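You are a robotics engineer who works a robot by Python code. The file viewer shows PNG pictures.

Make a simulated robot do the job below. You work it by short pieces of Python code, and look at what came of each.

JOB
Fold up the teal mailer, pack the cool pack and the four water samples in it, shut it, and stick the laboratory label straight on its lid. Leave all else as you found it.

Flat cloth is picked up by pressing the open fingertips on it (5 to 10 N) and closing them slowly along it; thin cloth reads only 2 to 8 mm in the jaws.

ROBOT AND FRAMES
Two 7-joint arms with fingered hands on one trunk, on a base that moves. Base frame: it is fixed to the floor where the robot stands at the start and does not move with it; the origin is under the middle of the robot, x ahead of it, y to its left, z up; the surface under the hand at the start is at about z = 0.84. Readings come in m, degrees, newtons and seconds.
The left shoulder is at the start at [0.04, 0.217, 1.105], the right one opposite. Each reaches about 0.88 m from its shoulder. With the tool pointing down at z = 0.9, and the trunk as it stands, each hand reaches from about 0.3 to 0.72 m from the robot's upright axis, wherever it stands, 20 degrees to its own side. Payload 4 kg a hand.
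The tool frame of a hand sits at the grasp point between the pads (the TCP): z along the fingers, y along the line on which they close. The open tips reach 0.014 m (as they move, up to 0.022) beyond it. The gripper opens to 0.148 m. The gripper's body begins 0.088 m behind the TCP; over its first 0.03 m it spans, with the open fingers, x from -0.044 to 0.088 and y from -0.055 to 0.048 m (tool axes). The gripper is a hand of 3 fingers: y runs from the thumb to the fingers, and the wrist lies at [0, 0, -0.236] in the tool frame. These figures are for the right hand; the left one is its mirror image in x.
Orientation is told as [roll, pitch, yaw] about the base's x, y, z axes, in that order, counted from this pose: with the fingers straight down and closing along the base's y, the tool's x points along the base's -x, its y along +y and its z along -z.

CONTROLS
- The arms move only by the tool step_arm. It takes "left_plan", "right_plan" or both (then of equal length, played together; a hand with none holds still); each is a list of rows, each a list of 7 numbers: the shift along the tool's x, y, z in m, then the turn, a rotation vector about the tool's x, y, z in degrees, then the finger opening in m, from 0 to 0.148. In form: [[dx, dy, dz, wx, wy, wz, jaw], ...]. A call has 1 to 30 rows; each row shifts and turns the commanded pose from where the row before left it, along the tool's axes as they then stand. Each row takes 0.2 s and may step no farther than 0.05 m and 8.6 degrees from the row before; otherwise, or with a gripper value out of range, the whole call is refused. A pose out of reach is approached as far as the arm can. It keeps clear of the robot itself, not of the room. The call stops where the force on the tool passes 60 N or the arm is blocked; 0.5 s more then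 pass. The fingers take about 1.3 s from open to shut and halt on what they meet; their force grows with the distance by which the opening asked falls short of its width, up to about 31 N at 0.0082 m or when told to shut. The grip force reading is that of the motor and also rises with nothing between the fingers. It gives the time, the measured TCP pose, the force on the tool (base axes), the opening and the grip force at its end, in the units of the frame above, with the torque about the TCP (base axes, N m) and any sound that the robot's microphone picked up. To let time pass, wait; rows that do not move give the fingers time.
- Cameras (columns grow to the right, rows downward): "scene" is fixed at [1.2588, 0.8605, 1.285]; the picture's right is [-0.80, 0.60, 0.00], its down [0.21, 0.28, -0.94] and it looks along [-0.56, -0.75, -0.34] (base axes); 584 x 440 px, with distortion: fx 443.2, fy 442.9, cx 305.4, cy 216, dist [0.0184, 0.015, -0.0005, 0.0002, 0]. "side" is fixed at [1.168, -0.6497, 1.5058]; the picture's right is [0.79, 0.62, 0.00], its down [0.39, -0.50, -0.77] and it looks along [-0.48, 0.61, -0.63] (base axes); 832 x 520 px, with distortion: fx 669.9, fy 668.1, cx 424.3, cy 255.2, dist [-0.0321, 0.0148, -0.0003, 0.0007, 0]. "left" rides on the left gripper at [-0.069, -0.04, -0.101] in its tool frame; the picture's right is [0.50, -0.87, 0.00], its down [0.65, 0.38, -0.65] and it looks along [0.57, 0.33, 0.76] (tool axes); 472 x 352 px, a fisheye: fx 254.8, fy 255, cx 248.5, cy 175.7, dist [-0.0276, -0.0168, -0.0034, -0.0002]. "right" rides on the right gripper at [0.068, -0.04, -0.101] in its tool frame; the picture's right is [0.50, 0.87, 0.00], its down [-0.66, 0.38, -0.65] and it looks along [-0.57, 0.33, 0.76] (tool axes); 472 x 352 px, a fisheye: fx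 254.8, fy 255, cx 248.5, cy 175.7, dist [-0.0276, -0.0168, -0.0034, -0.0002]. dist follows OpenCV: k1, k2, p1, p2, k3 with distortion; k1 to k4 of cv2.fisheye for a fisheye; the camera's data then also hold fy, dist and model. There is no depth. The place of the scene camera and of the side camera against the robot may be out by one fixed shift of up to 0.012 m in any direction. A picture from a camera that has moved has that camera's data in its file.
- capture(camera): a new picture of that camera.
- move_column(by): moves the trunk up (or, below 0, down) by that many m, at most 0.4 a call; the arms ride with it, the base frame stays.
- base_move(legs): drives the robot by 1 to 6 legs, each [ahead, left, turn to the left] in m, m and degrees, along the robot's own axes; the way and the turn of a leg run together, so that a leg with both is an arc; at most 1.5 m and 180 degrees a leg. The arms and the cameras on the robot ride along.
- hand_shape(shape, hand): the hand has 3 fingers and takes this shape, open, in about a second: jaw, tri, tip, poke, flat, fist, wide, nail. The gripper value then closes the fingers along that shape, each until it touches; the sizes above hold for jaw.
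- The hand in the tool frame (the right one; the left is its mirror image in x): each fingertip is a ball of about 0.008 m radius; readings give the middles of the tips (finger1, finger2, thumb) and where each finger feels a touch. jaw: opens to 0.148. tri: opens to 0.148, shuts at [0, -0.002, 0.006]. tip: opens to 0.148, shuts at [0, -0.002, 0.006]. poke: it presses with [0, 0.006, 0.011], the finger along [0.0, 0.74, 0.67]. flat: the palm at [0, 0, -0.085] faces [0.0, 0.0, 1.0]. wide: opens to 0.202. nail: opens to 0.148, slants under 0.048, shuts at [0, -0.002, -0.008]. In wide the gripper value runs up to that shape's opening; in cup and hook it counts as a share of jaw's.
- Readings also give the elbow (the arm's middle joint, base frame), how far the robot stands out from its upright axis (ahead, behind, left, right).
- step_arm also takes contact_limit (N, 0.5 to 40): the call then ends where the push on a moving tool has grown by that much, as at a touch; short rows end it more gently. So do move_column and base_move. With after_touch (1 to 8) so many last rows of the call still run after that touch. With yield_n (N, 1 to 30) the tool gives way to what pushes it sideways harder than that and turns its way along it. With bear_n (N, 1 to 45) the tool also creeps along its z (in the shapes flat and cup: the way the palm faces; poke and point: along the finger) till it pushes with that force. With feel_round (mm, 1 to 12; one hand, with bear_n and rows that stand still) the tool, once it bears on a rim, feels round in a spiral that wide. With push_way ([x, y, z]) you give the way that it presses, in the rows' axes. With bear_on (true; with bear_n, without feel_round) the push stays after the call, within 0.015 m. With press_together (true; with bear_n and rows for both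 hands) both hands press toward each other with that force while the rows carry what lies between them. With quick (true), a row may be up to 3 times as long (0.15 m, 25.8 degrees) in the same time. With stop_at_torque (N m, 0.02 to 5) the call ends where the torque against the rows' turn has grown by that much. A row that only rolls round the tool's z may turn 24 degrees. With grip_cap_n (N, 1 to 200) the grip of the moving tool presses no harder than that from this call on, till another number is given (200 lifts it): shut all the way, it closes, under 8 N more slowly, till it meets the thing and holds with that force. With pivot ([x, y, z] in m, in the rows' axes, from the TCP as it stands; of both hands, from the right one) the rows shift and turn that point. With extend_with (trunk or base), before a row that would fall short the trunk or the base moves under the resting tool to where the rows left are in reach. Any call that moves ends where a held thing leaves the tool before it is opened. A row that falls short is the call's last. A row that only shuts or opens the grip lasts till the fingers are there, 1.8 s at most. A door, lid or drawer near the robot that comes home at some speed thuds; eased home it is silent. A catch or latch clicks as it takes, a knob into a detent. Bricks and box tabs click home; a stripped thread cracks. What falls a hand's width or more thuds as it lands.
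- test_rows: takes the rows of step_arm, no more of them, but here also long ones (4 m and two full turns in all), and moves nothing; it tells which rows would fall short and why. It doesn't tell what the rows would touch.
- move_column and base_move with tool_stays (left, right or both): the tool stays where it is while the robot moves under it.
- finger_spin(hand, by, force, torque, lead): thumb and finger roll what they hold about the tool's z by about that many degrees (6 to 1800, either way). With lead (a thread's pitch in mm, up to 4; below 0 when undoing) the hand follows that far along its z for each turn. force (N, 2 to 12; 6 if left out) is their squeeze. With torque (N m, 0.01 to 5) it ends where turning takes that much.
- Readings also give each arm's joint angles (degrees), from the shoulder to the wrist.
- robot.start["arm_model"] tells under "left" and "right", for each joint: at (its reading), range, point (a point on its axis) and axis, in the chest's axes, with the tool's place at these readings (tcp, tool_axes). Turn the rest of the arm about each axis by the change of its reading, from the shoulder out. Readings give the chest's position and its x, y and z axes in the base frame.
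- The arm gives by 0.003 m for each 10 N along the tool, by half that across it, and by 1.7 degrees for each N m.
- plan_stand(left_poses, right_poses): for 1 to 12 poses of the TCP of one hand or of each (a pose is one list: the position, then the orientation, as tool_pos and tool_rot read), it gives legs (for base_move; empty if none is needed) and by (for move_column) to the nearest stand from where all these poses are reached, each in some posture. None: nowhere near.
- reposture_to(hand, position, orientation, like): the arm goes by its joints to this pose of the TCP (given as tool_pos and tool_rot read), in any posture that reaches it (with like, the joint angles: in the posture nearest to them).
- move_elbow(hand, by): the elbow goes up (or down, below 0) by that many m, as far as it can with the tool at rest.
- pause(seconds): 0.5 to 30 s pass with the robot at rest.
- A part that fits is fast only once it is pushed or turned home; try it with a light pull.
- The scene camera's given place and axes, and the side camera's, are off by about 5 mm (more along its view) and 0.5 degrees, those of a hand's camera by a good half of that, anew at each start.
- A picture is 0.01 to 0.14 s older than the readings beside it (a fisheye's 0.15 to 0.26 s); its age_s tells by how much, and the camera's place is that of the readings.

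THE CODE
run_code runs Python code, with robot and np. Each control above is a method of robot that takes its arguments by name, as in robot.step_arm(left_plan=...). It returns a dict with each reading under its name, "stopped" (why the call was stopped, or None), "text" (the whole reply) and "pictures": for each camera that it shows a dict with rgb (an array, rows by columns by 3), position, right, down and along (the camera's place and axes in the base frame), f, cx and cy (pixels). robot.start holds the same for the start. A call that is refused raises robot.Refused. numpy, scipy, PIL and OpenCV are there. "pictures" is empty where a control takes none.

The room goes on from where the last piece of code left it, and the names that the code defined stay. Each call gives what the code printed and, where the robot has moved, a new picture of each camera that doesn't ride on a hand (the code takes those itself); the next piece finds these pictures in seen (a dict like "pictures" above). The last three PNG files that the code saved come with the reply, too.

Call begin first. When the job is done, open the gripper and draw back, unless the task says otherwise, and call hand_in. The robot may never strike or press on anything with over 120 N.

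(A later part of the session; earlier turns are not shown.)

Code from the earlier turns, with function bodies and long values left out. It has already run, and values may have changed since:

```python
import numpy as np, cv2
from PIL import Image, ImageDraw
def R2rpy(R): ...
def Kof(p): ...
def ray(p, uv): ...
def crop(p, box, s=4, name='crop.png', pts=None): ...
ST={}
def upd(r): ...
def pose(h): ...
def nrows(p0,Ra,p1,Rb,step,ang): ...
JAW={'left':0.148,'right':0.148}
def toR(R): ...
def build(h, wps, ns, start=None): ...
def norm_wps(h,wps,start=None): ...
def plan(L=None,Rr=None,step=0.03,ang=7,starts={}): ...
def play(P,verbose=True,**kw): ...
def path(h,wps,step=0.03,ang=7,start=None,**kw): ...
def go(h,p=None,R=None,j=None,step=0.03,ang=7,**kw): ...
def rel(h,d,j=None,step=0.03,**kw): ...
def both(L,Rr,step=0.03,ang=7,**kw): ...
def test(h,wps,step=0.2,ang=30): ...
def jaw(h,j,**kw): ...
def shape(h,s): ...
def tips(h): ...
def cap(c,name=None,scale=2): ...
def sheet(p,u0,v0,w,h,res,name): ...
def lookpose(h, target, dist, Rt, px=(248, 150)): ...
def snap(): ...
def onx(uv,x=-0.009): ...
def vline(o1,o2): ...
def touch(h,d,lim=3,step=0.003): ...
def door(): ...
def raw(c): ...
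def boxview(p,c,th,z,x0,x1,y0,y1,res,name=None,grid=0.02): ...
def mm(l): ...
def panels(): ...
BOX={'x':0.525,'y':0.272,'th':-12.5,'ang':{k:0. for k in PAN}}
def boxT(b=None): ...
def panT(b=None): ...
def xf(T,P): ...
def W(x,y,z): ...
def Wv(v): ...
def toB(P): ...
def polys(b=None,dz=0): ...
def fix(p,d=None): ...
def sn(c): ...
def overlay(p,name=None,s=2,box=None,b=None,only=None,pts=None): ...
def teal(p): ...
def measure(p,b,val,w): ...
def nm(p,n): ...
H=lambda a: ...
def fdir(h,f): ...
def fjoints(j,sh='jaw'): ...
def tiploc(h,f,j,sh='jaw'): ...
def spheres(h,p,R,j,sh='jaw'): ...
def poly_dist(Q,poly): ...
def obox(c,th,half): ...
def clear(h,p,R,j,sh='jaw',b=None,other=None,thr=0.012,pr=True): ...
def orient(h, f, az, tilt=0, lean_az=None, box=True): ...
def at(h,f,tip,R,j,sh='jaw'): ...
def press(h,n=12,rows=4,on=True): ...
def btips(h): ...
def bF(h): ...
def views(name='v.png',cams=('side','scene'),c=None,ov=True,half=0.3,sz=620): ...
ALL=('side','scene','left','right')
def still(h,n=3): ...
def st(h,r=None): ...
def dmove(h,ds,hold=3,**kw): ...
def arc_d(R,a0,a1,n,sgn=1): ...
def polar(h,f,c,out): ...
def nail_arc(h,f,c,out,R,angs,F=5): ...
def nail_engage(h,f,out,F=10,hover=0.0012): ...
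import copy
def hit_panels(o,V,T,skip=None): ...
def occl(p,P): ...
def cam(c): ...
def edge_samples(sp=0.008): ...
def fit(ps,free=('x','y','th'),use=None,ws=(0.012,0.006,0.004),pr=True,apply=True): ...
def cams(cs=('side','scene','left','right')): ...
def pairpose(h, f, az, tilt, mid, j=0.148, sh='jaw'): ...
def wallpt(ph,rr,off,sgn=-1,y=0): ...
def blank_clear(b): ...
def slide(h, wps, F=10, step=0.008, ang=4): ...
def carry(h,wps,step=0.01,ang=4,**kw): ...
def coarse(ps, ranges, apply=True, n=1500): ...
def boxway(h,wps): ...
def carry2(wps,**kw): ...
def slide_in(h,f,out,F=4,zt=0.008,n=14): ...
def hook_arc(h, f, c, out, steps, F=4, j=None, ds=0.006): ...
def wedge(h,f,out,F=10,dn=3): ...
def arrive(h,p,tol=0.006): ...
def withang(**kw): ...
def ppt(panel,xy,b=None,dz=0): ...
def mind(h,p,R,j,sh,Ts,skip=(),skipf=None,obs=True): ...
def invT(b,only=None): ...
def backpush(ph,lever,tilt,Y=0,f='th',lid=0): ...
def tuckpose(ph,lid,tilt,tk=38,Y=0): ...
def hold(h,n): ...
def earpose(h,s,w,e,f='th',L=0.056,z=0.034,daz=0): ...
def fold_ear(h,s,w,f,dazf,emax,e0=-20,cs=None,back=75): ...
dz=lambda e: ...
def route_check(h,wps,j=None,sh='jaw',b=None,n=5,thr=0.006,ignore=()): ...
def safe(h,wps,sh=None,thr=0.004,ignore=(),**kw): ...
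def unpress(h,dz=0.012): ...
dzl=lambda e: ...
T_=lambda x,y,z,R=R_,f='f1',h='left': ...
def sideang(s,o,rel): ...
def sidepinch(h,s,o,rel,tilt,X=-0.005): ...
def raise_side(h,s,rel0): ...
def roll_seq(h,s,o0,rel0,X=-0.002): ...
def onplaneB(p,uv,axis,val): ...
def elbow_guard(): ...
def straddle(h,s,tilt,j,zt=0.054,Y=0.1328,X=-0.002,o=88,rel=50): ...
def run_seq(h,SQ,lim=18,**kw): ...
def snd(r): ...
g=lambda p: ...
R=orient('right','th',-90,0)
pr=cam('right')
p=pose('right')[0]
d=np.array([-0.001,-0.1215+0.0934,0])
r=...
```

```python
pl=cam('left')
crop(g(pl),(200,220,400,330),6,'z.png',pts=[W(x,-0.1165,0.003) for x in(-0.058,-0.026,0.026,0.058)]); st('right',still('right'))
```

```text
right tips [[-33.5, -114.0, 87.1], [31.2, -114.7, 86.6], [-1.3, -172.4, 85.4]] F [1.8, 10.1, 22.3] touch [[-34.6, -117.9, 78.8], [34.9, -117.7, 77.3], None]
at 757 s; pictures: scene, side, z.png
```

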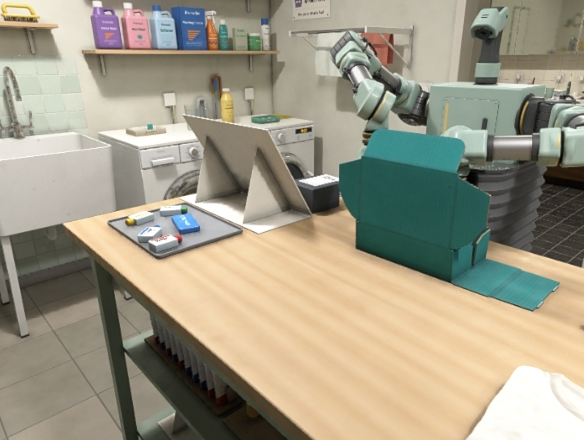

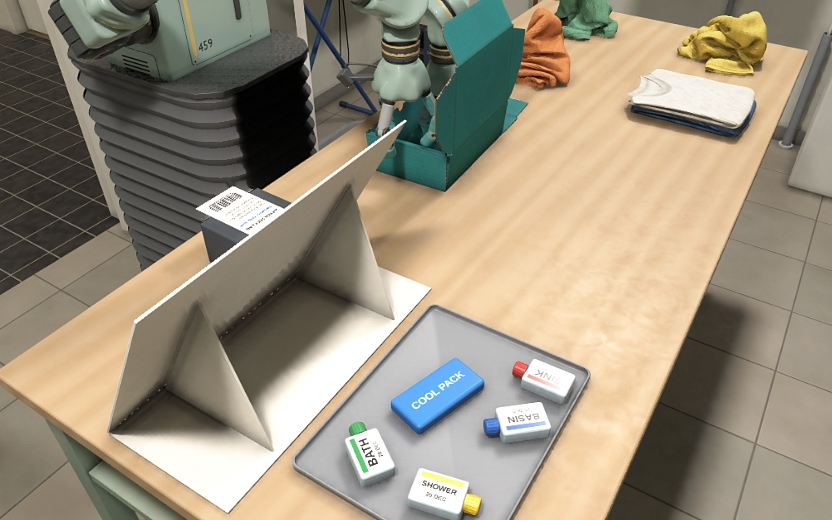

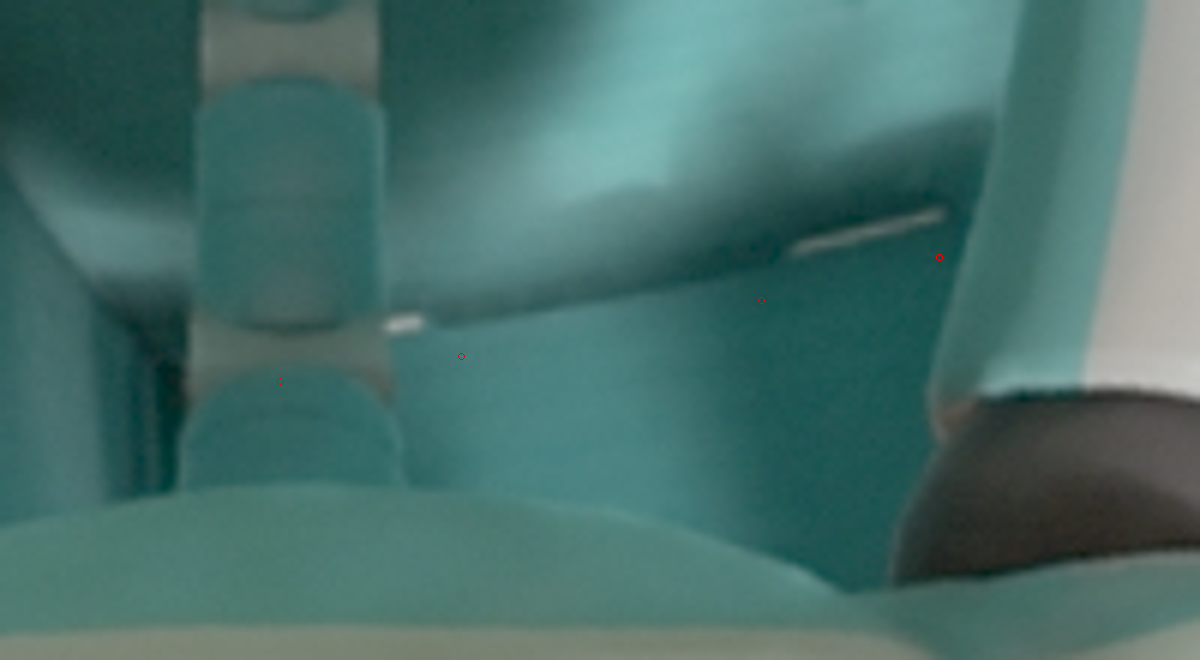

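```python
o=toB(pl['position'])[0]
for q in ((795,250),(943,214),(422,323)):
    d=boxT()[:3,:3].T@ray(pl,(q[0]/6+200-.5,q[1]/6+220-.5))[0]
    print([np.round((o+d*(z-o[2])/d[2])*1000,1).tolist() for z in (0.003,0.006,0.009,0.012)])
print(ST['right_joint angles'],ST['right_elbow'],ST['left_elbow'],ST['right_tool_rot'],ST['right_moment'])
clear('right',*pose('right'),0.06);
BOX['ang'].update(spR=75,inR=85,sideR=89)
for f,az,tilt in (('th',-90,45),('th',-90,55),('th',90,45),('th',90,55)):
    R_=orient('left',f,az,tilt,90)
    for j in (0.0,0.03):
        lead=f if az==-90 else 'f1'
        p_=at('left',lead,W(-0.005 if lead=='th' else -0.005,-0.106,0.02),R_,j)
        print(f,az,tilt,j,np.round(toB(p_+np.array([tiploc('left',k,j) for k in('f1','f2','th')])@R_.T)*1000).tolist(),R2rpy(R_).round()); clear('left',p_,R_,j)
```

```text
[[31.7, -100.4, 3.0], [31.0, -94.5, 6.0], [30.3, -88.7, 9.0], [29.6, -82.9, 12.0]]
[[57.0, -100.3, 3.0], [55.6, -94.4, 6.0], [54.2, -88.6, 9.0], [52.9, -82.8, 12.0]]
[[-30.0, -101.4, 3.0], [-29.1, -95.5, 6.0], [-28.2, -89.6, 9.0], [-27.3, -83.8, 12.0]]
[120.3, 5.4, -128.5, 85.4, -71.2, 72.9, 126.8] [0.4018, -0.1009, 1.2788] [0.301, 0.531, 1.1143] [1.4, 0.6, 9.6] [0.45, 0.77, 0.03]
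  clear feR:6(f1d) beR:5(f2d) sideR:7(f2d) spR:-0(f2d) inR:-1(f2d)
th -90 45 0.0 [[-1.0, -101.0, 15.0], [-9.0, -101.0, 15.0], [-5.0, -106.0, 20.0]] [-45.   0.   9.]
  clear base:3(f1d) lid:-4(cam) feR:4(thd) beR:7(thd) sideR:8(thd) spR:5(thp) inR:-11(thm) table:6(f1d) other:16(thp/f1d)
th -90 45 0.03 [[15.0, -82.0, -4.0], [-25.0, -82.0, -4.0], [-5.0, -106.0, 20.0]] [-45.   0.   9.]
  clear base:-10(f1d) lid:-5(cam) feR:4(thd) beR:7(thd) sideR:8(thd) spR:10(thp) inR:-10(thm) table:-13(f1d) other:18(thp/f1d)
th -90 55 0.0 [[-1.0, -102.0, 14.0], [-9.0, -102.0, 14.0], [-5.0, -106.0, 20.0]] [-55.   0.   9.]
  clear base:2(f1d) lid:-5(cam) feR:4(thd) beR:7(thd) sideR:8(thd) inR:-9(thm) table:5(f1d) other:21(thp/f1d)
th -90 55 0.03 [[15.0, -86.0, -8.0], [-25.0, -86.0, -8.0], [-5.0, -106.0, 20.0]] [-55.   0.   9.]
  clear base:-11(f1m) back:10(cam) lid:-6(cam) feR:4(thd) beR:7(thd) sideR:8(thd) inR:-10(thd) table:-17(f1d) other:24(thp/f1d)
th 90 45 0.0 [[-5.0, -106.0, 20.0], [4.0, -106.0, 20.0], [-1.0, -101.0, 15.0]] [  45.    0. -171.]
  clear base:3(thd) front:-17(cam) feR:4(f1d) beR:4(f2d) sideR:8(f1d) inR:-10(thd) table:6(thd) other:17(f2p/f2d)
th 90 45 0.03 [[-5.0, -106.0, 20.0], [35.0, -106.0, 20.0], [15.0, -82.0, -4.0]] [  45.    0. -171.]
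  clear base:-11(thm) front:-2(cam) back:9(f2p) lid:12(f2p) feR:4(f1d) beR:4(f2d) sideR:8(f2d) inR:-10(f1d) table:-13(thd) other:19(f1p/f1d)
th 90 55 0.0 [[-5.0, -106.0, 20.0], [4.0, -106.0, 20.0], [-1.0, -102.0, 14.0]] [  55.    0. -171.]
  clear base:-4(thp) front:-18(cam) feR:4(f1d) beR:4(f2d) sideR:8(f2d) inR:-10(f1d) table:-1(thp) other:25(f2p/f2d)
th 90 55 0.03 [[-5.0, -106.0, 20.0], [35.0, -106.0, 20.0], [15.0, -86.0, -8.0]] [  55.    0. -171.]
  clear base:-11(thp) front:-3(cam) back:8(f2p) feR:4(f1d) beR:4(f2d) sideR:8(f2d) inR:-9(f1d) table:-19(thp) other:28(f1p/f1d)
at 757 s; pictures: none, as the robot has not moved
```

```python
p,R=pose('right'); d=R.T@Wv([0,0.002,0])
r=upd(robot.step_arm(right_plan=[[*d,0,0,0,0.06]]*2+[[0,0,0,0,0,0,0.06]]*3,bear_n=22,bear_on=True)); st('right',r); snd(r)
for az in (-105,-90):
  for tilt in (42,50):
    R_=orient('left','f2',az,tilt,90); j=0.0
    p_=at('left','f2',W(0,-0.108,0.021),R_,j)
    print(az,tilt,np.round(toB(p_+np.array([tiploc('left',k,j) for k in('f1','f2','th')])@R_.T)*1000).tolist(),R2rpy(R_).round()); clear('left',p_,R_,j)
```

```text
right tips [[-33.8, -114.8, 87.2], [33.1, -113.1, 85.2], [-0.6, -168.8, 84.1]] F [2.5, 7.0, 22.5] touch [[-35.0, -117.1, 77.5], [33.9, -116.5, 76.1], None]
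-105 42 [[-2.0, -102.0, 15.0], [0.0, -108.0, 21.0], [6.0, -103.0, 17.0]] [ 13.  40. 119.]
  clear base:4(f1d) feR:2(f2m) beR:3(f2d) sideR:5(f2m) spR:1(f2p) inR:-11(f2m) table:7(f1d) other:8(f2p/f1d)
-105 50 [[-2.0, -103.0, 15.0], [0.0, -108.0, 21.0], [6.0, -104.0, 16.0]] [ 17.  48. 122.]
  clear base:3(cam) feR:3(f2d) beR:3(f2d) sideR:6(f2d) spR:9(f2p) inR:-11(f2m) table:6(cam) other:11(f2p/f1d)
-90 42 [[-4.0, -102.0, 16.0], [0.0, -108.0, 21.0], [4.0, -102.0, 16.0]] [ 24.  35. 137.]
  clear base:4(thd) feR:2(f2m) beR:3(f2m) sideR:5(f2m) spR:0(f2p) inR:-11(f2m) table:7(thd) other:14(f2p/f2d)
-90 50 [[-4.0, -103.0, 15.0], [0.0, -108.0, 21.0], [4.0, -103.0, 15.0]] [ 31.  42. 141.]
  clear base:0(cam) feR:3(f2d) beR:3(f2d) sideR:6(f2d) spR:8(f2p) inR:-11(f2m) table:3(cam) other:17(f2p/f2d)
at 759 s; pictures: scene, side
```

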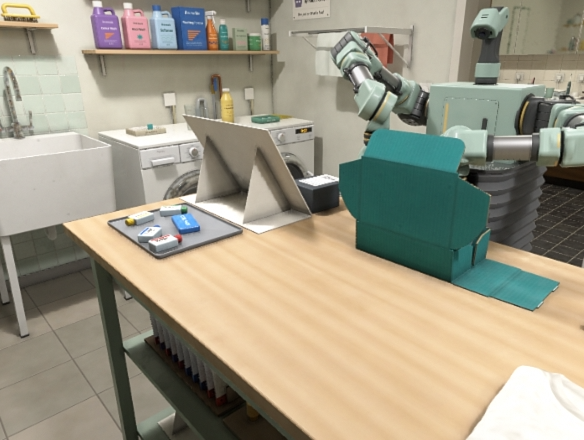

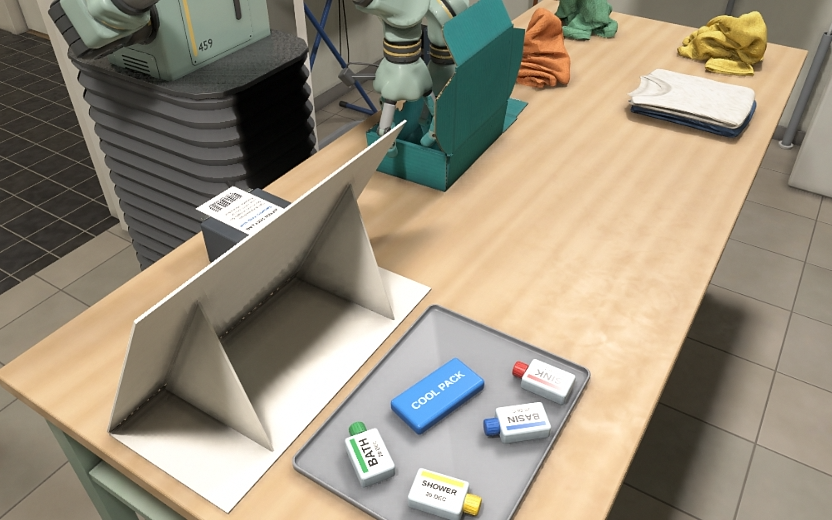

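```python
p,R=pose('right'); d=R.T@Wv([0,0.002,0])
r=upd(robot.step_arm(right_plan=[[*d,0,0,0,0.06]]*2+[[0,0,0,0,0,0,0.06]]*3,bear_n=22,bear_on=True)); st('right',r); snd(r); print(toB(pose('right')[0]),ST['right_tool_rot'],ST['right_moment'])
RL=orient('left','f2',-97,45,90)
pL=at('left','f2',W(0,-0.075,0.026),RL,0.0)
pl0,Rl0=pose('left')
wps=[(pl0+[0,0,0.02],Rl0,0.0),(W(-0.008,0.0,0.035),orient('left','f2',-100,22,90),0.0),(pL,RL,0.0)]
print(route_check('left',wps,j=0.0)); test('left',wps);
```

```text
right tips [[-33.4, -113.8, 85.6], [30.9, -112.5, 84.8], [-0.5, -168.5, 84.9]] F [2.5, -0.9, 21.7] touch [[-35.1, -116.3, 76.8], [33.6, -117.9, 76.5], None]
[[-0.0004 -0.1308  0.0916]] [0.7, 0.7, 9.3] [0.18, 0.79, 0.06]
  route base:2(f1d) front:14(f1p) tuck:19(wrist) feL:11(cam) beL:1(cam) inR:12(f2d) table:5(f1d)
Traceback (most recent call last):
  File "code94", line 7, in <module>
    print(route_check('left',wps,j=0.0)); test('left',wps);
          ~~~~~~~~~~~^^^^^^^^^^^^^^^^^^
  File "code64", line 13, in route_check
    if bad: raise RuntimeError('route too tight: %s'%bad)
            ^^^^^^^^^^^^^^^^^^^^^^^^^^^^^^^^^^^^^^^^^^^^^
RuntimeError: route too tight: ['base', 'beL', 'table']
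at 760 s; pictures: scene, side
```

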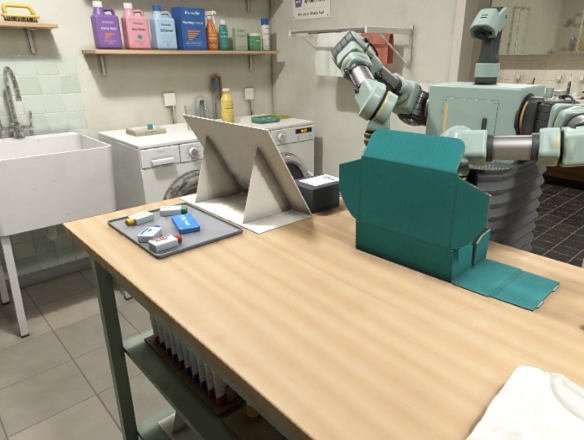

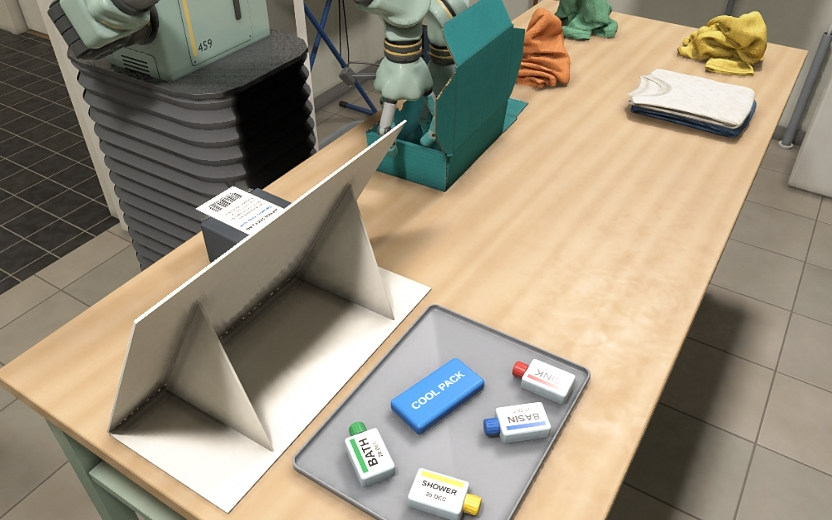

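```python
unpress('left')
pl0,Rl0=pose('left')
wps=[(W(-0.012,0.02,0.036),Rl0,0.0),(W(-0.008,-0.025,0.035),orient('left','f2',-100,22,90),0.0),(pL,RL,0.0)]
print(route_check('left',wps,j=0.0,ignore=('base','table'))); test('left',wps); st('right',still('left'))
```

```text
route base:9(f1d) front:15(f1p) tuck:18(wrist) feL:22(cam) beL:13(cam) inR:12(f2d) table:12(f1d)
None
left test: every row is in reach
left fingertips at the last pose, as now bent (base frame): [[0.477, 0.204, 0.847], [0.509, 0.166, 0.89], [0.543, 0.208, 0.853]]
right tips [[-32.9, -113.7, 85.6], [33.7, -114.2, 85.5], [0.9, -170.9, 85.0]] F [1.0, -4.6, 21.3] touch [[-34.6, -116.6, 76.9], None, None]
at 763 s; pictures: scene, side
```

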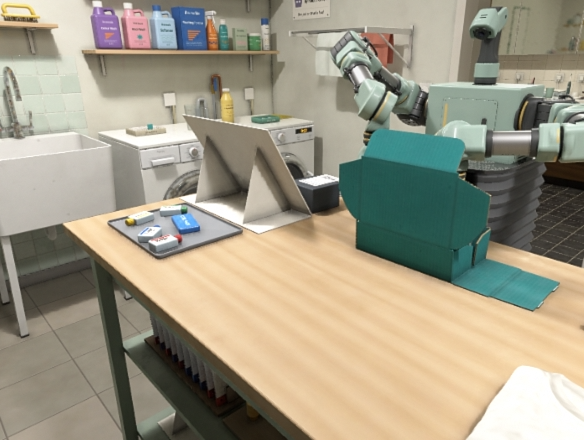

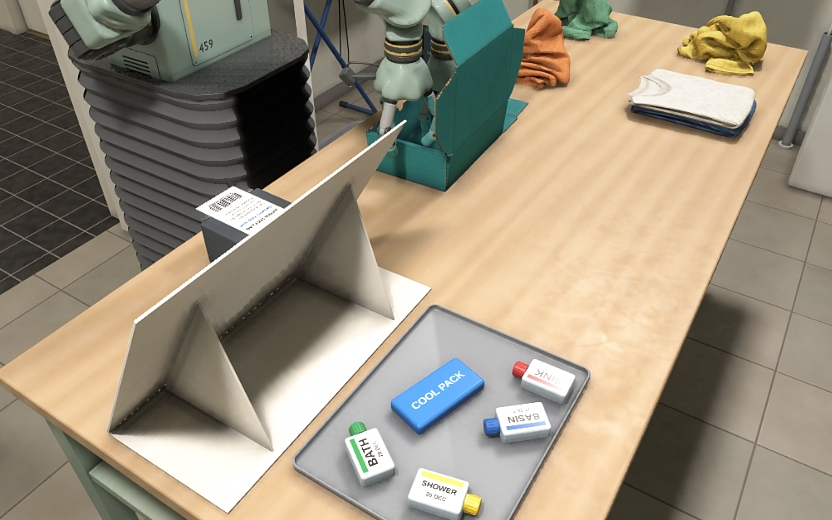

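```python
jaw('left',0.004,grip_cap_n=6)
wps=[(w[0],w[1],0.004) for w in wps]
r=path('left',wps,step=0.015,ang=5); st('left',r); st('right'); print('door',door())
for i in range(4):
    r=rel('left',Wv([0,-0.012 if i<2 else -0.005,0]),step=0.003,contact_limit=9); st('left',r); st('right'); snd(r)
    if r['stopped'] or 'click' in r['text']: break
views('v.png',ALL,c=W(0,-0.1,0.04),half=0.2,ov=False)
```

```text
right_touch [[0.0351, 0.0161, 0.0149], [-0.035, 0.0143, 0.015], None]
left pos [0.4769, 0.3132, 0.8666] rot [-0.7, -0.3, 114.1] F [0.0, 0.4, 0.9] w 0.0065 g 0.0
   right_touch [[0.0349, 0.0154, 0.0158], [-0.0351, 0.015, 0.0147], None]
left pos [0.5095, 0.1969, 0.8662] rot [21.7, 40.8, 130.1] F [0.0, -0.3, -0.2] w 0.0047 g 0.1
left tips [[-6.0, -68.8, 18.0], [-0.2, -79.4, 29.7], [10.9, -70.2, 19.6]] F [-0.0, -0.3, -0.2] touch None
right tips [[-33.8, -113.2, 84.2], [32.9, -113.7, 83.7], [0.0, -170.4, 83.3]] F [-0.4, -3.4, 22.7] touch None
door 0.136
   right_touch [[0.0341, 0.0156, 0.0155], [-0.0359, 0.0151, 0.0151], None]
left pos [0.5104, 0.1835, 0.8676] rot [21.4, 40.7, 130.2] F [-0.3, 0.3, -0.1] w 0.0047 g 0.1
left tips [[-7.2, -82.2, 19.3], [-1.4, -92.8, 31.0], [9.7, -83.5, 21.0]] F [-0.2, 0.3, -0.1] touch None
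right tips [[-33.8, -113.3, 84.4], [32.9, -113.8, 84.0], [0.0, -170.5, 83.5]] F [-0.1, -1.4, 22.0] touch None
   left_touch [None, [0.0086, 0.0027, 0.0085], None]
   right_touch [[0.0339, 0.0149, 0.0151], [-0.0347, 0.0135, 0.015], None]
left pos [0.5116, 0.1772, 0.8691] rot [21.5, 40.8, 130.2] F [-2.1, 8.8, 2.7] w 0.0045 g 0.0
left tips [[-7.9, -88.2, 20.4], [-0.2, -94.8, 29.5], [9.8, -90.0, 22.5]] F [-0.7, 9.0, 2.7] touch [None, [1.4, -100.7, 30.1], None]
right tips [[-34.5, -114.4, 84.9], [32.0, -114.4, 83.5], [-0.2, -170.4, 83.6]] F [-0.2, -5.7, 22.0] touch None
   left_touch [None, [0.0077, 0.0042, 0.01], None]
   right_touch [[0.0339, 0.0139, 0.0139], None, None]
left pos [0.5129, 0.1737, 0.8696] rot [21.5, 40.8, 130.2] F [-2.5, 12.4, 2.6] w 0.0039 g 0.0
left tips [[-7.1, -91.8, 20.9], [0.7, -99.2, 32.2], [11.1, -93.1, 22.9]] F [-0.5, 12.6, 2.6] touch [None, [0.4, -105.3, 29.4], None]
right tips [[-35.7, -115.9, 85.9], [31.0, -115.4, 84.7], [-1.5, -172.0, 84.6]] F [0.6, -7.3, 22.1] touch None
left pos [0.5156, 0.1639, 0.8667] rot [21.7, 40.8, 130.0] F [0.2, 0.0, 0.3] w 0.0044 g 0.0
left tips [[-5.7, -102.2, 18.9], [1.7, -113.1, 29.9], [11.4, -103.5, 20.8]] F [0.2, -0.0, 0.3] touch None
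right tips [[-34.0, -112.6, 57.8], [32.0, -112.5, 58.5], [-1.3, -169.2, 58.2]] F [0.1, -0.2, -0.5] touch None
at 775 s; pictures: scene, side, v.png
```

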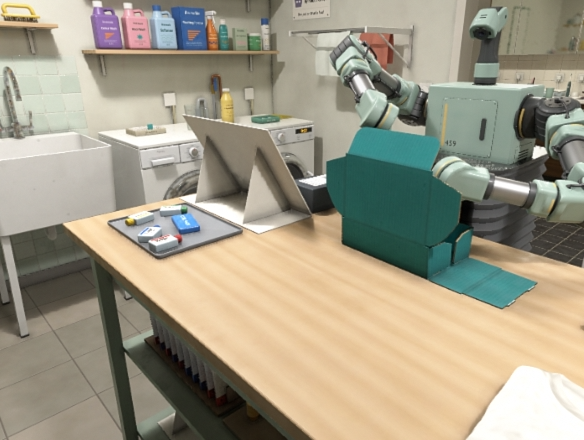

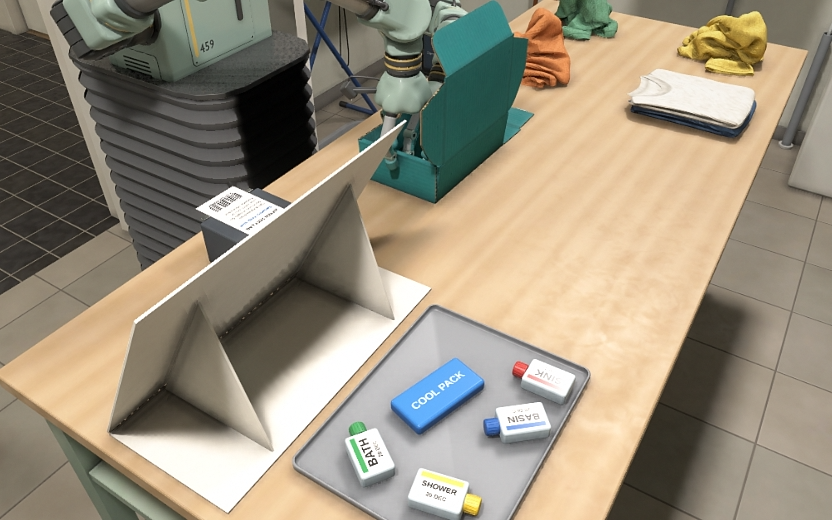

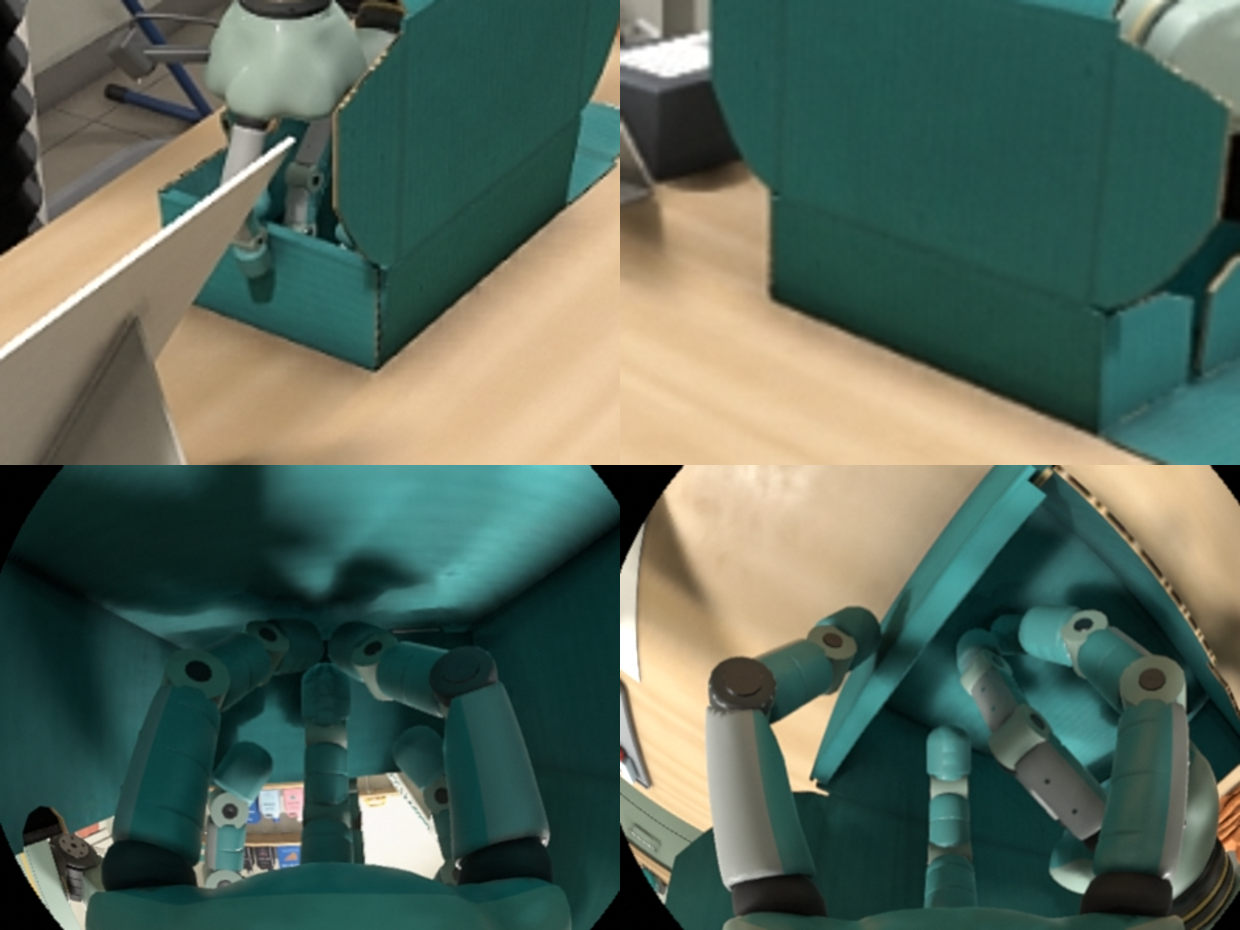

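```python
print(r['text'][:300]); print([l for l in r['text'].split('\n')][-6:])
ps=cams(); BOX['ang'].update(spR=90,inR=90,sideR=90)
BOX['x']+=0.006; BOX['y']-=0.035
coarse(ps[:2],{'x':0.02,'y':0.02,'th':8}) if False else None
fit(ps[:2],ws=(0.02,0.012,0.006,0.004)); fit(ps,('x','y','th'),ws=(0.006,0.004))
views('v.png',ALL,c=W(0,-0.05,0.04),half=0.25)
pl=cam('left'); crop(g(pl),(100,80,400,200),5,'z.png',pts=[W(x,-0.1165,0.003) for x in(-0.058,-0.026,0.026,0.058)]);
```

```text
clock: 774.8
left_tool_pos: [0.5156, 0.1639, 0.8667]
left_tool_rot: [21.7, 40.8, 130.0]
left_contact_force: [0.2, 0.0, 0.3]
left_moment: [0.02, 0.0, -0.02]
left_gripper_width: 0.0044
left_gripper_force: 0.0
left_shape: jaw
left_fingertips: [[-0.0086, 0.0051, 0.006], [0.0086, 0.0043, 0.006], [0.0002,
['trunk travel left (down, up): [-0.279, 0.226]', 'robot x, y, heading: [0.0085, 0.0754, 7.5]', 'stands out: [0.58, 0.276, 0.482, 0.287]', 'chest position: [0.0125, 0.0778, 1.1082]', 'chest axes: [[0.9915, 0.13, -0.0049], [-0.13, 0.9915, -0.0009], [0.0047, 0.0015, 1.0]]', 'stops so far: 1']
fit {'x': (0.5137, 0.0002), 'y': (0.2302, 0.0002), 'th': (5.0, 0.1)} n [100, 152] med 0.52
fit {'x': (0.5135, 0.0002), 'y': (0.2304, 0.0002), 'th': (4.9, 0.1)} n [105, 156, 7, 60] med 0.68
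at 775 s; pictures: v.png, z.png
```

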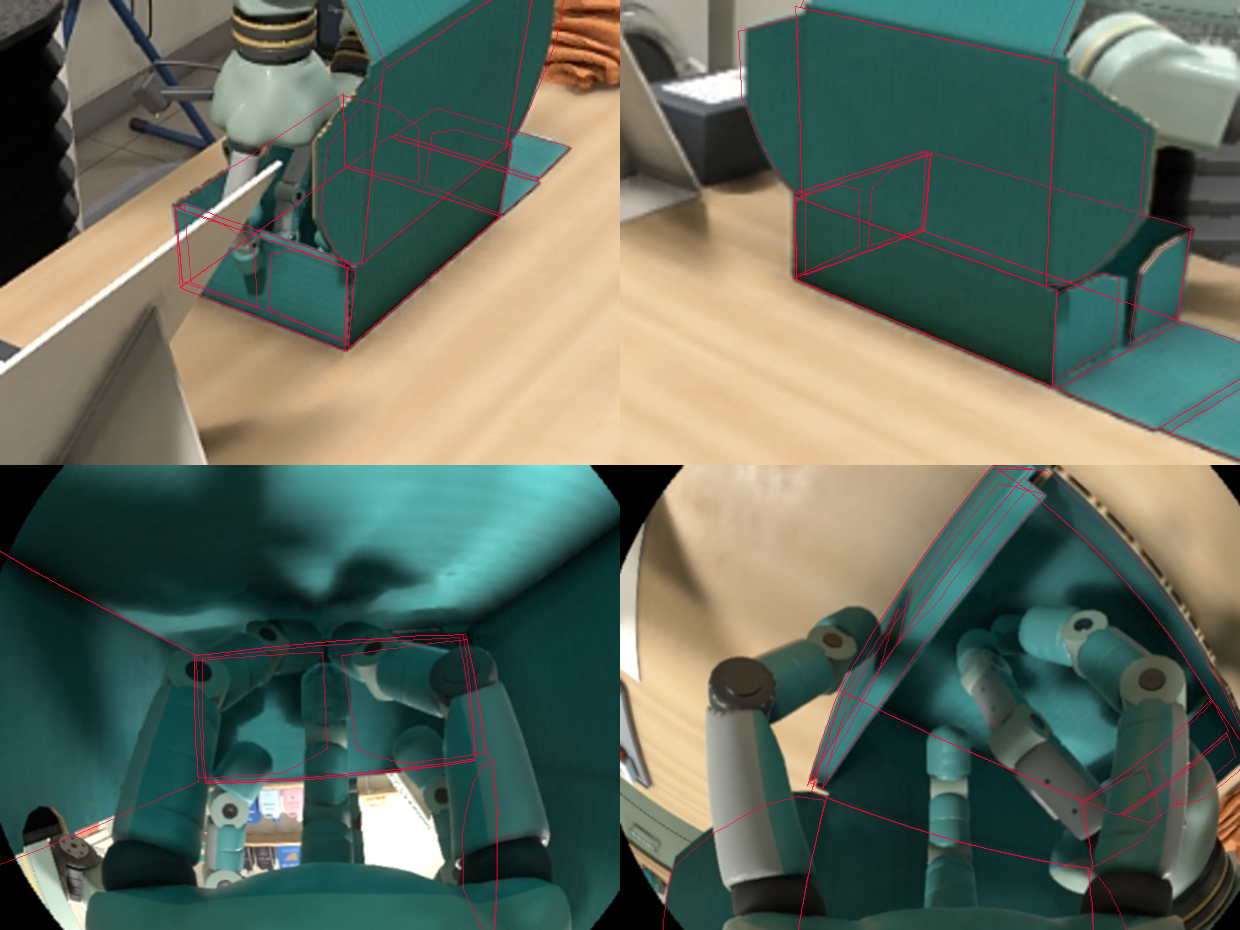

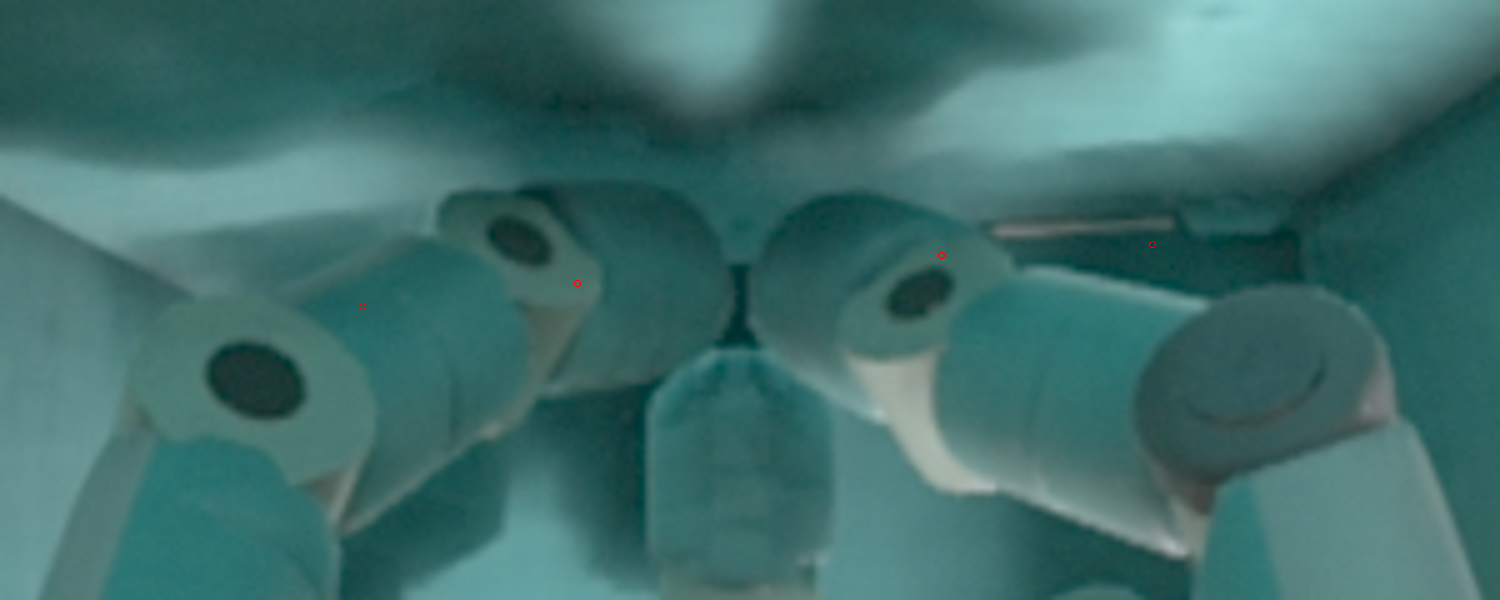

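```python
r=rel('left',Wv([0,0.06,0.012]),step=0.015); st('left',r)
R=orient('right','th',-90,0)
r=go('right',W(-0.001,-0.1135,0.036),R,0.06,step=0.006); st('right',r); snd(r)
for js in ((0.05,0.042,0.035,0.03),(0.026,0.022,0.018,0.012,0.006,0,0,0)):
    r=upd(robot.step_arm(right_plan=[[0,0,0,0,0,0,j] for j in js],grip_cap_n=22)); JAW['right']=js[-1]; st('right',r); snd(r); print(ST['right_gripper_width'],ST['right_gripper_force'])
pl=cam('left'); crop(g(pl),(100,80,400,280),4,'z.png',pts=[W(x,-0.1165,0.003) for x in(-0.058,-0.026,0.026,0.058)]);
```

```text
left pos [0.5085, 0.2234, 0.8791] rot [21.7, 40.8, 130.0] F [0.2, -0.5, 0.5] w 0.0044 g 0.2
left tips [[-13.6, -7.2, 31.3], [-5.4, -17.6, 42.3], [3.5, -7.3, 33.2]] F [0.2, -0.5, 0.5] touch None
right pos [0.5209, 0.1165, 0.8747] rot [0.1, 0.2, 5.0] F [-0.8, 0.9, 0.2] w 0.0601 g 0.0
right tips [[-35.0, -95.2, 28.7], [31.0, -95.2, 29.4], [-2.4, -151.9, 29.0]] F [-0.7, 1.0, 0.2] touch None
right tips [[-9.4, -108.8, 34.2], [5.5, -108.5, 34.8], [-2.1, -131.8, 30.8]] F [-0.5, -0.7, 0.9] touch [[-8.9, -114.0, 34.3], [5.8, -114.3, 33.3], [-2.3, -126.4, 30.6]]
0.0266 4.1
right tips [[-7.5, -109.1, 34.0], [3.8, -108.8, 34.5], [-2.3, -128.8, 31.3]] F [-0.3, -0.3, -0.1] touch [None, None, [-1.8, -124.0, 31.9]]
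0.02 21.7
at 784 s; pictures: scene, side, z.png
```

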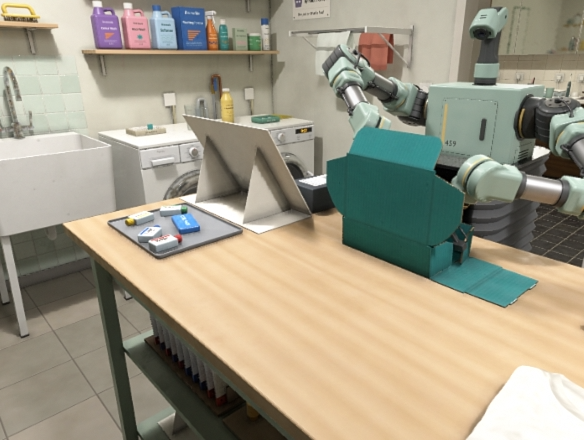

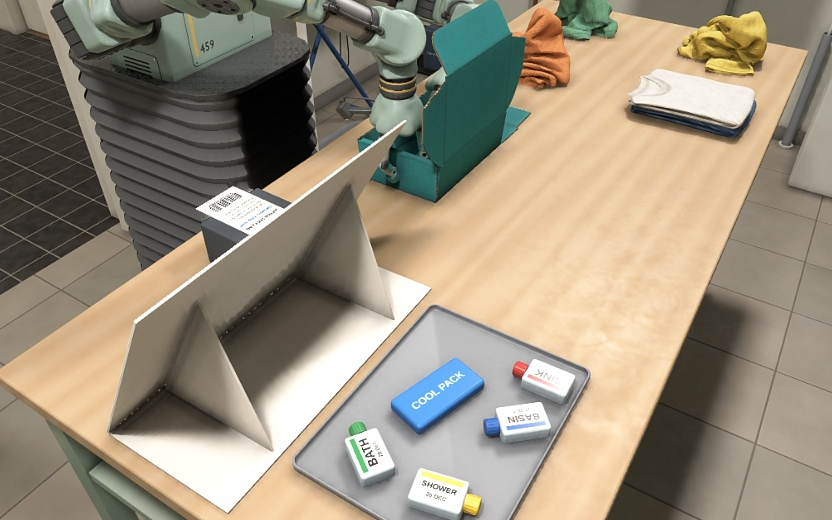

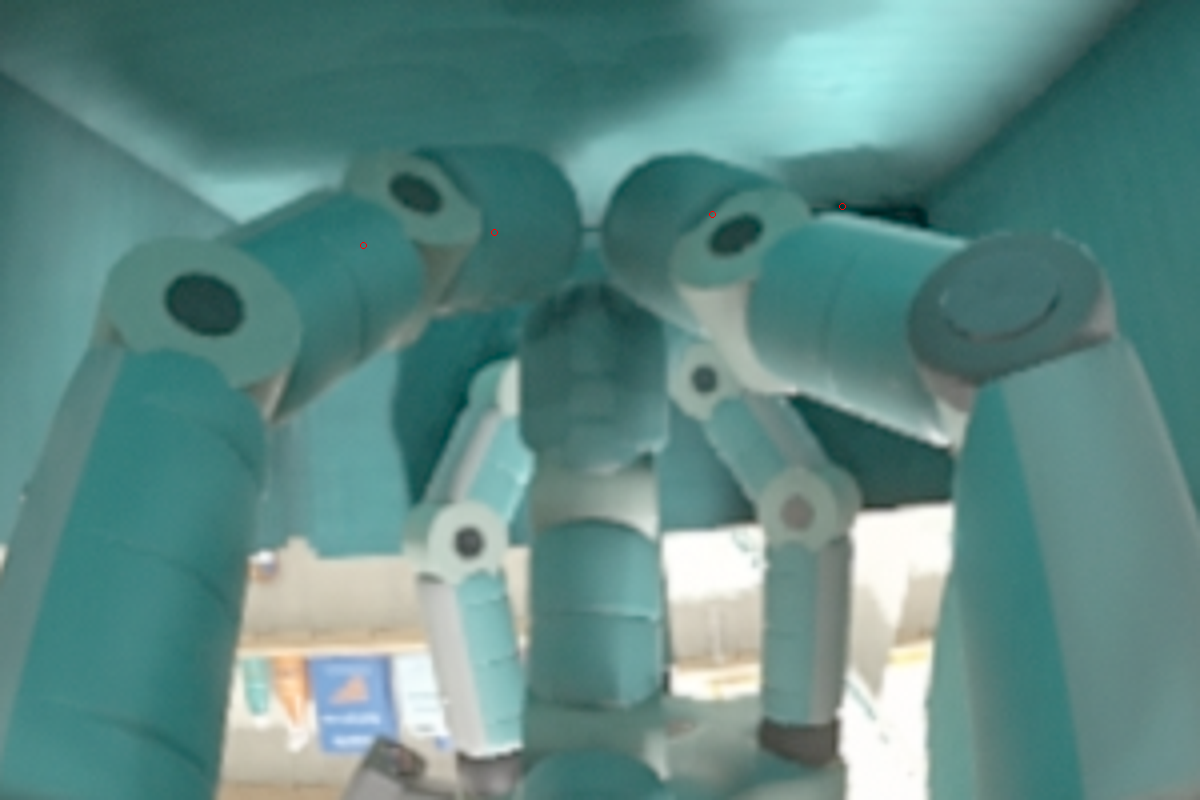

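```python
r=go('left',pose('left')[0]+Wv([0,-0.02,0.025]),None,0.05,step=0.008); st('left',r)
SL=lambda s=-1:[W(x,s*0.1165,0.003) for x in(-0.058,-0.026,0.026,0.058)]
pl=cam('left'); a=crop(g(pl),(120,60,380,180),5,None,pts=SL())
for j in (0.03,0.045,0.06):
    r=upd(robot.step_arm(right_plan=[[0,0,0,0,0,0,j]]*2)); JAW['right']=j; st('right',r); snd(r)
pl=cam('left'); b_=crop(g(pl),(120,60,380,180),5,None,pts=SL())
out=Image.new('RGB',(a.width,a.height*2)); out.paste(a,(0,0)); out.paste(b_,(0,a.height)); out.save('z.png')
```

```text
right_touch [None, None, [-0.0001, -0.0096, 0.0036]]
left pos [0.5104, 0.2036, 0.904] rot [21.7, 40.8, 130.1] F [-0.2, -0.4, 0.4] w 0.0498 g 0.1
left tips [[-31.2, -18.6, 46.6], [-7.6, -54.0, 84.3], [24.8, -19.5, 51.5]] F [-0.2, -0.4, 0.4] touch None
right tips [[-21.4, -102.9, 29.2], [16.1, -103.0, 31.0], [-2.7, -138.0, 29.3]] F [-0.0, 0.9, 0.3] touch None
right tips [[-28.4, -100.1, 29.8], [23.7, -98.8, 29.3], [-2.2, -145.2, 29.5]] F [-0.2, -0.2, -0.1] touch None
right tips [[-34.5, -94.9, 29.1], [30.6, -95.2, 28.9], [-2.8, -152.1, 29.0]] F [0.4, -0.3, 0.2] touch None
at 789 s; pictures: scene, side, z.png
```

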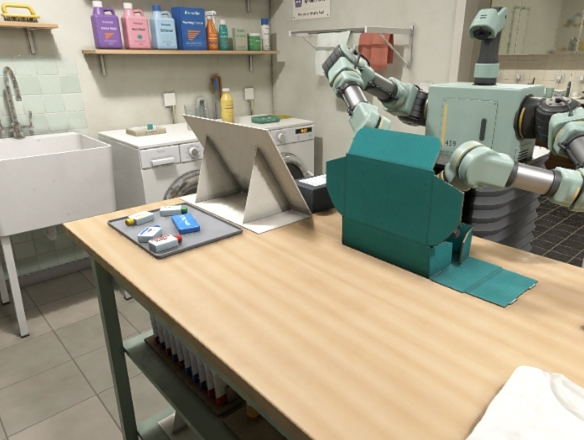

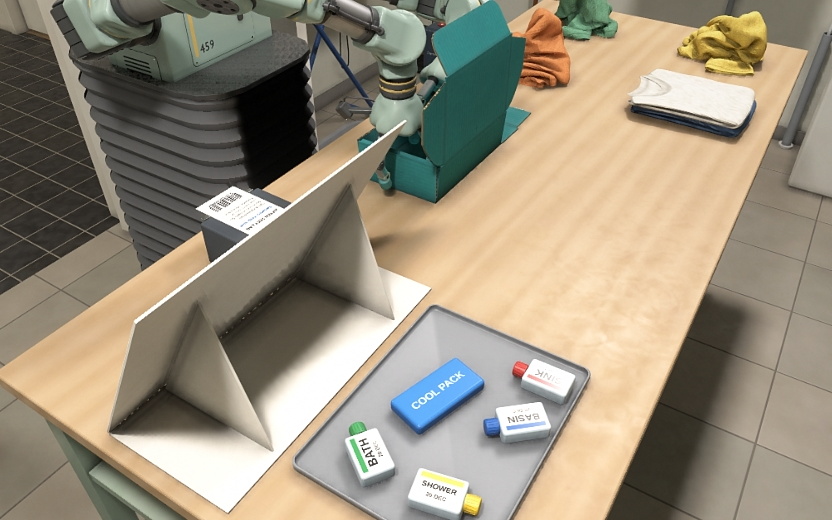

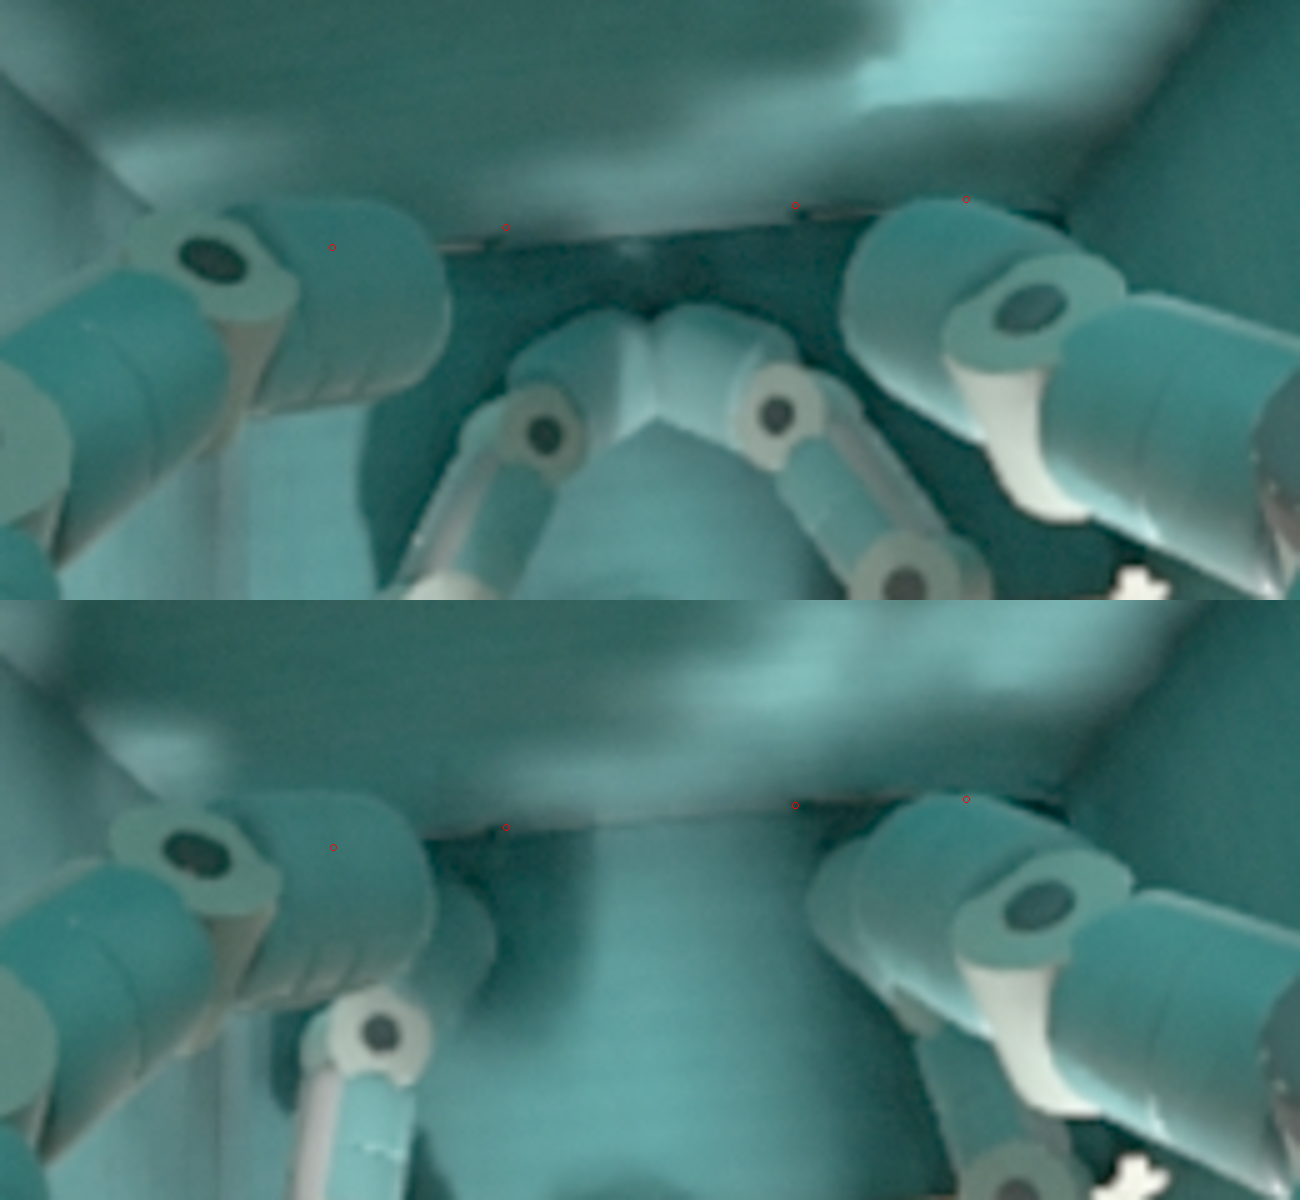

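```python
r=path('right',[(W(-0.001,-0.114,0.07),R,0.06),(W(-0.001,-0.114,0.105),R,0.06),(W(-0.001,-0.114-0.0205,0.102),R,0.06)],step=0.012); st('right',r)
r=rel('right',[0,0,-0.016],step=0.002,contact_limit=3); st('right',r)
for n in (10,20,30):
    r=upd(robot.step_arm(right_plan=[[0,0,0,0,0,0,0.06]]*4,bear_n=n)); st('right',r); snd(r)
    if 'click' in r['text'] or btips('right')[0][2]<80 or abs(bF('right')[1])>6: break
pl=cam('left'); a=crop(g(pl),(120,60,380,180),5,'z.png',pts=SL())
```

```text
right pos [0.5245, 0.0965, 0.9411] rot [0.4, -0.1, 4.5] F [-0.8, 0.4, -0.4] w 0.0603 g 0.1
right tips [[-32.3, -114.8, 95.5], [32.8, -115.7, 95.6], [-1.1, -172.3, 95.1]] F [-0.8, 0.5, -0.4] touch None
STOPPED: stopped in row 9 (right hand): the force on the tool changed by as much as was asked; the commanded pose now lies on the row's line, as far along as the tool got
   right_touch [[0.0337, 0.0156, 0.0153], None, None]
   heard click, click
right pos [0.5247, 0.0966, 0.9322] rot [0.4, 0.0, 4.6] F [0.3, -1.1, 1.6] w 0.0598 g 0.0
STOP: stopped in row 9 (right hand): the force on the tool changed by as much as was asked; the commanded pose now l
   SOUND click, click
right tips [[-33.5, -116.0, 86.6], [32.9, -115.6, 86.6], [-0.8, -172.2, 86.2]] F [0.2, -1.1, 1.6] touch [[-33.8, -118.4, 77.6], None, None]
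right tips [[-34.4, -114.0, 86.1], [31.7, -114.4, 85.5], [-2.0, -171.1, 84.6]] F [0.4, -0.1, 9.8] touch [[-35.4, -117.1, 77.0], [32.6, -116.1, 77.2], None]
right tips [[-33.6, -114.9, 85.7], [32.6, -115.4, 85.2], [-1.0, -171.8, 83.8]] F [0.3, -0.3, 20.5] touch [[-35.7, -119.3, 76.8], [32.3, -116.6, 76.0], None]
right tips [[-33.0, -115.5, 85.8], [32.0, -115.2, 84.4], [-1.2, -171.7, 83.2]] F [-1.6, -1.4, 30.3] touch [[-35.9, -119.4, 76.4], [33.5, -119.2, 75.5], None]
at 797 s; pictures: scene, side, z.png
```

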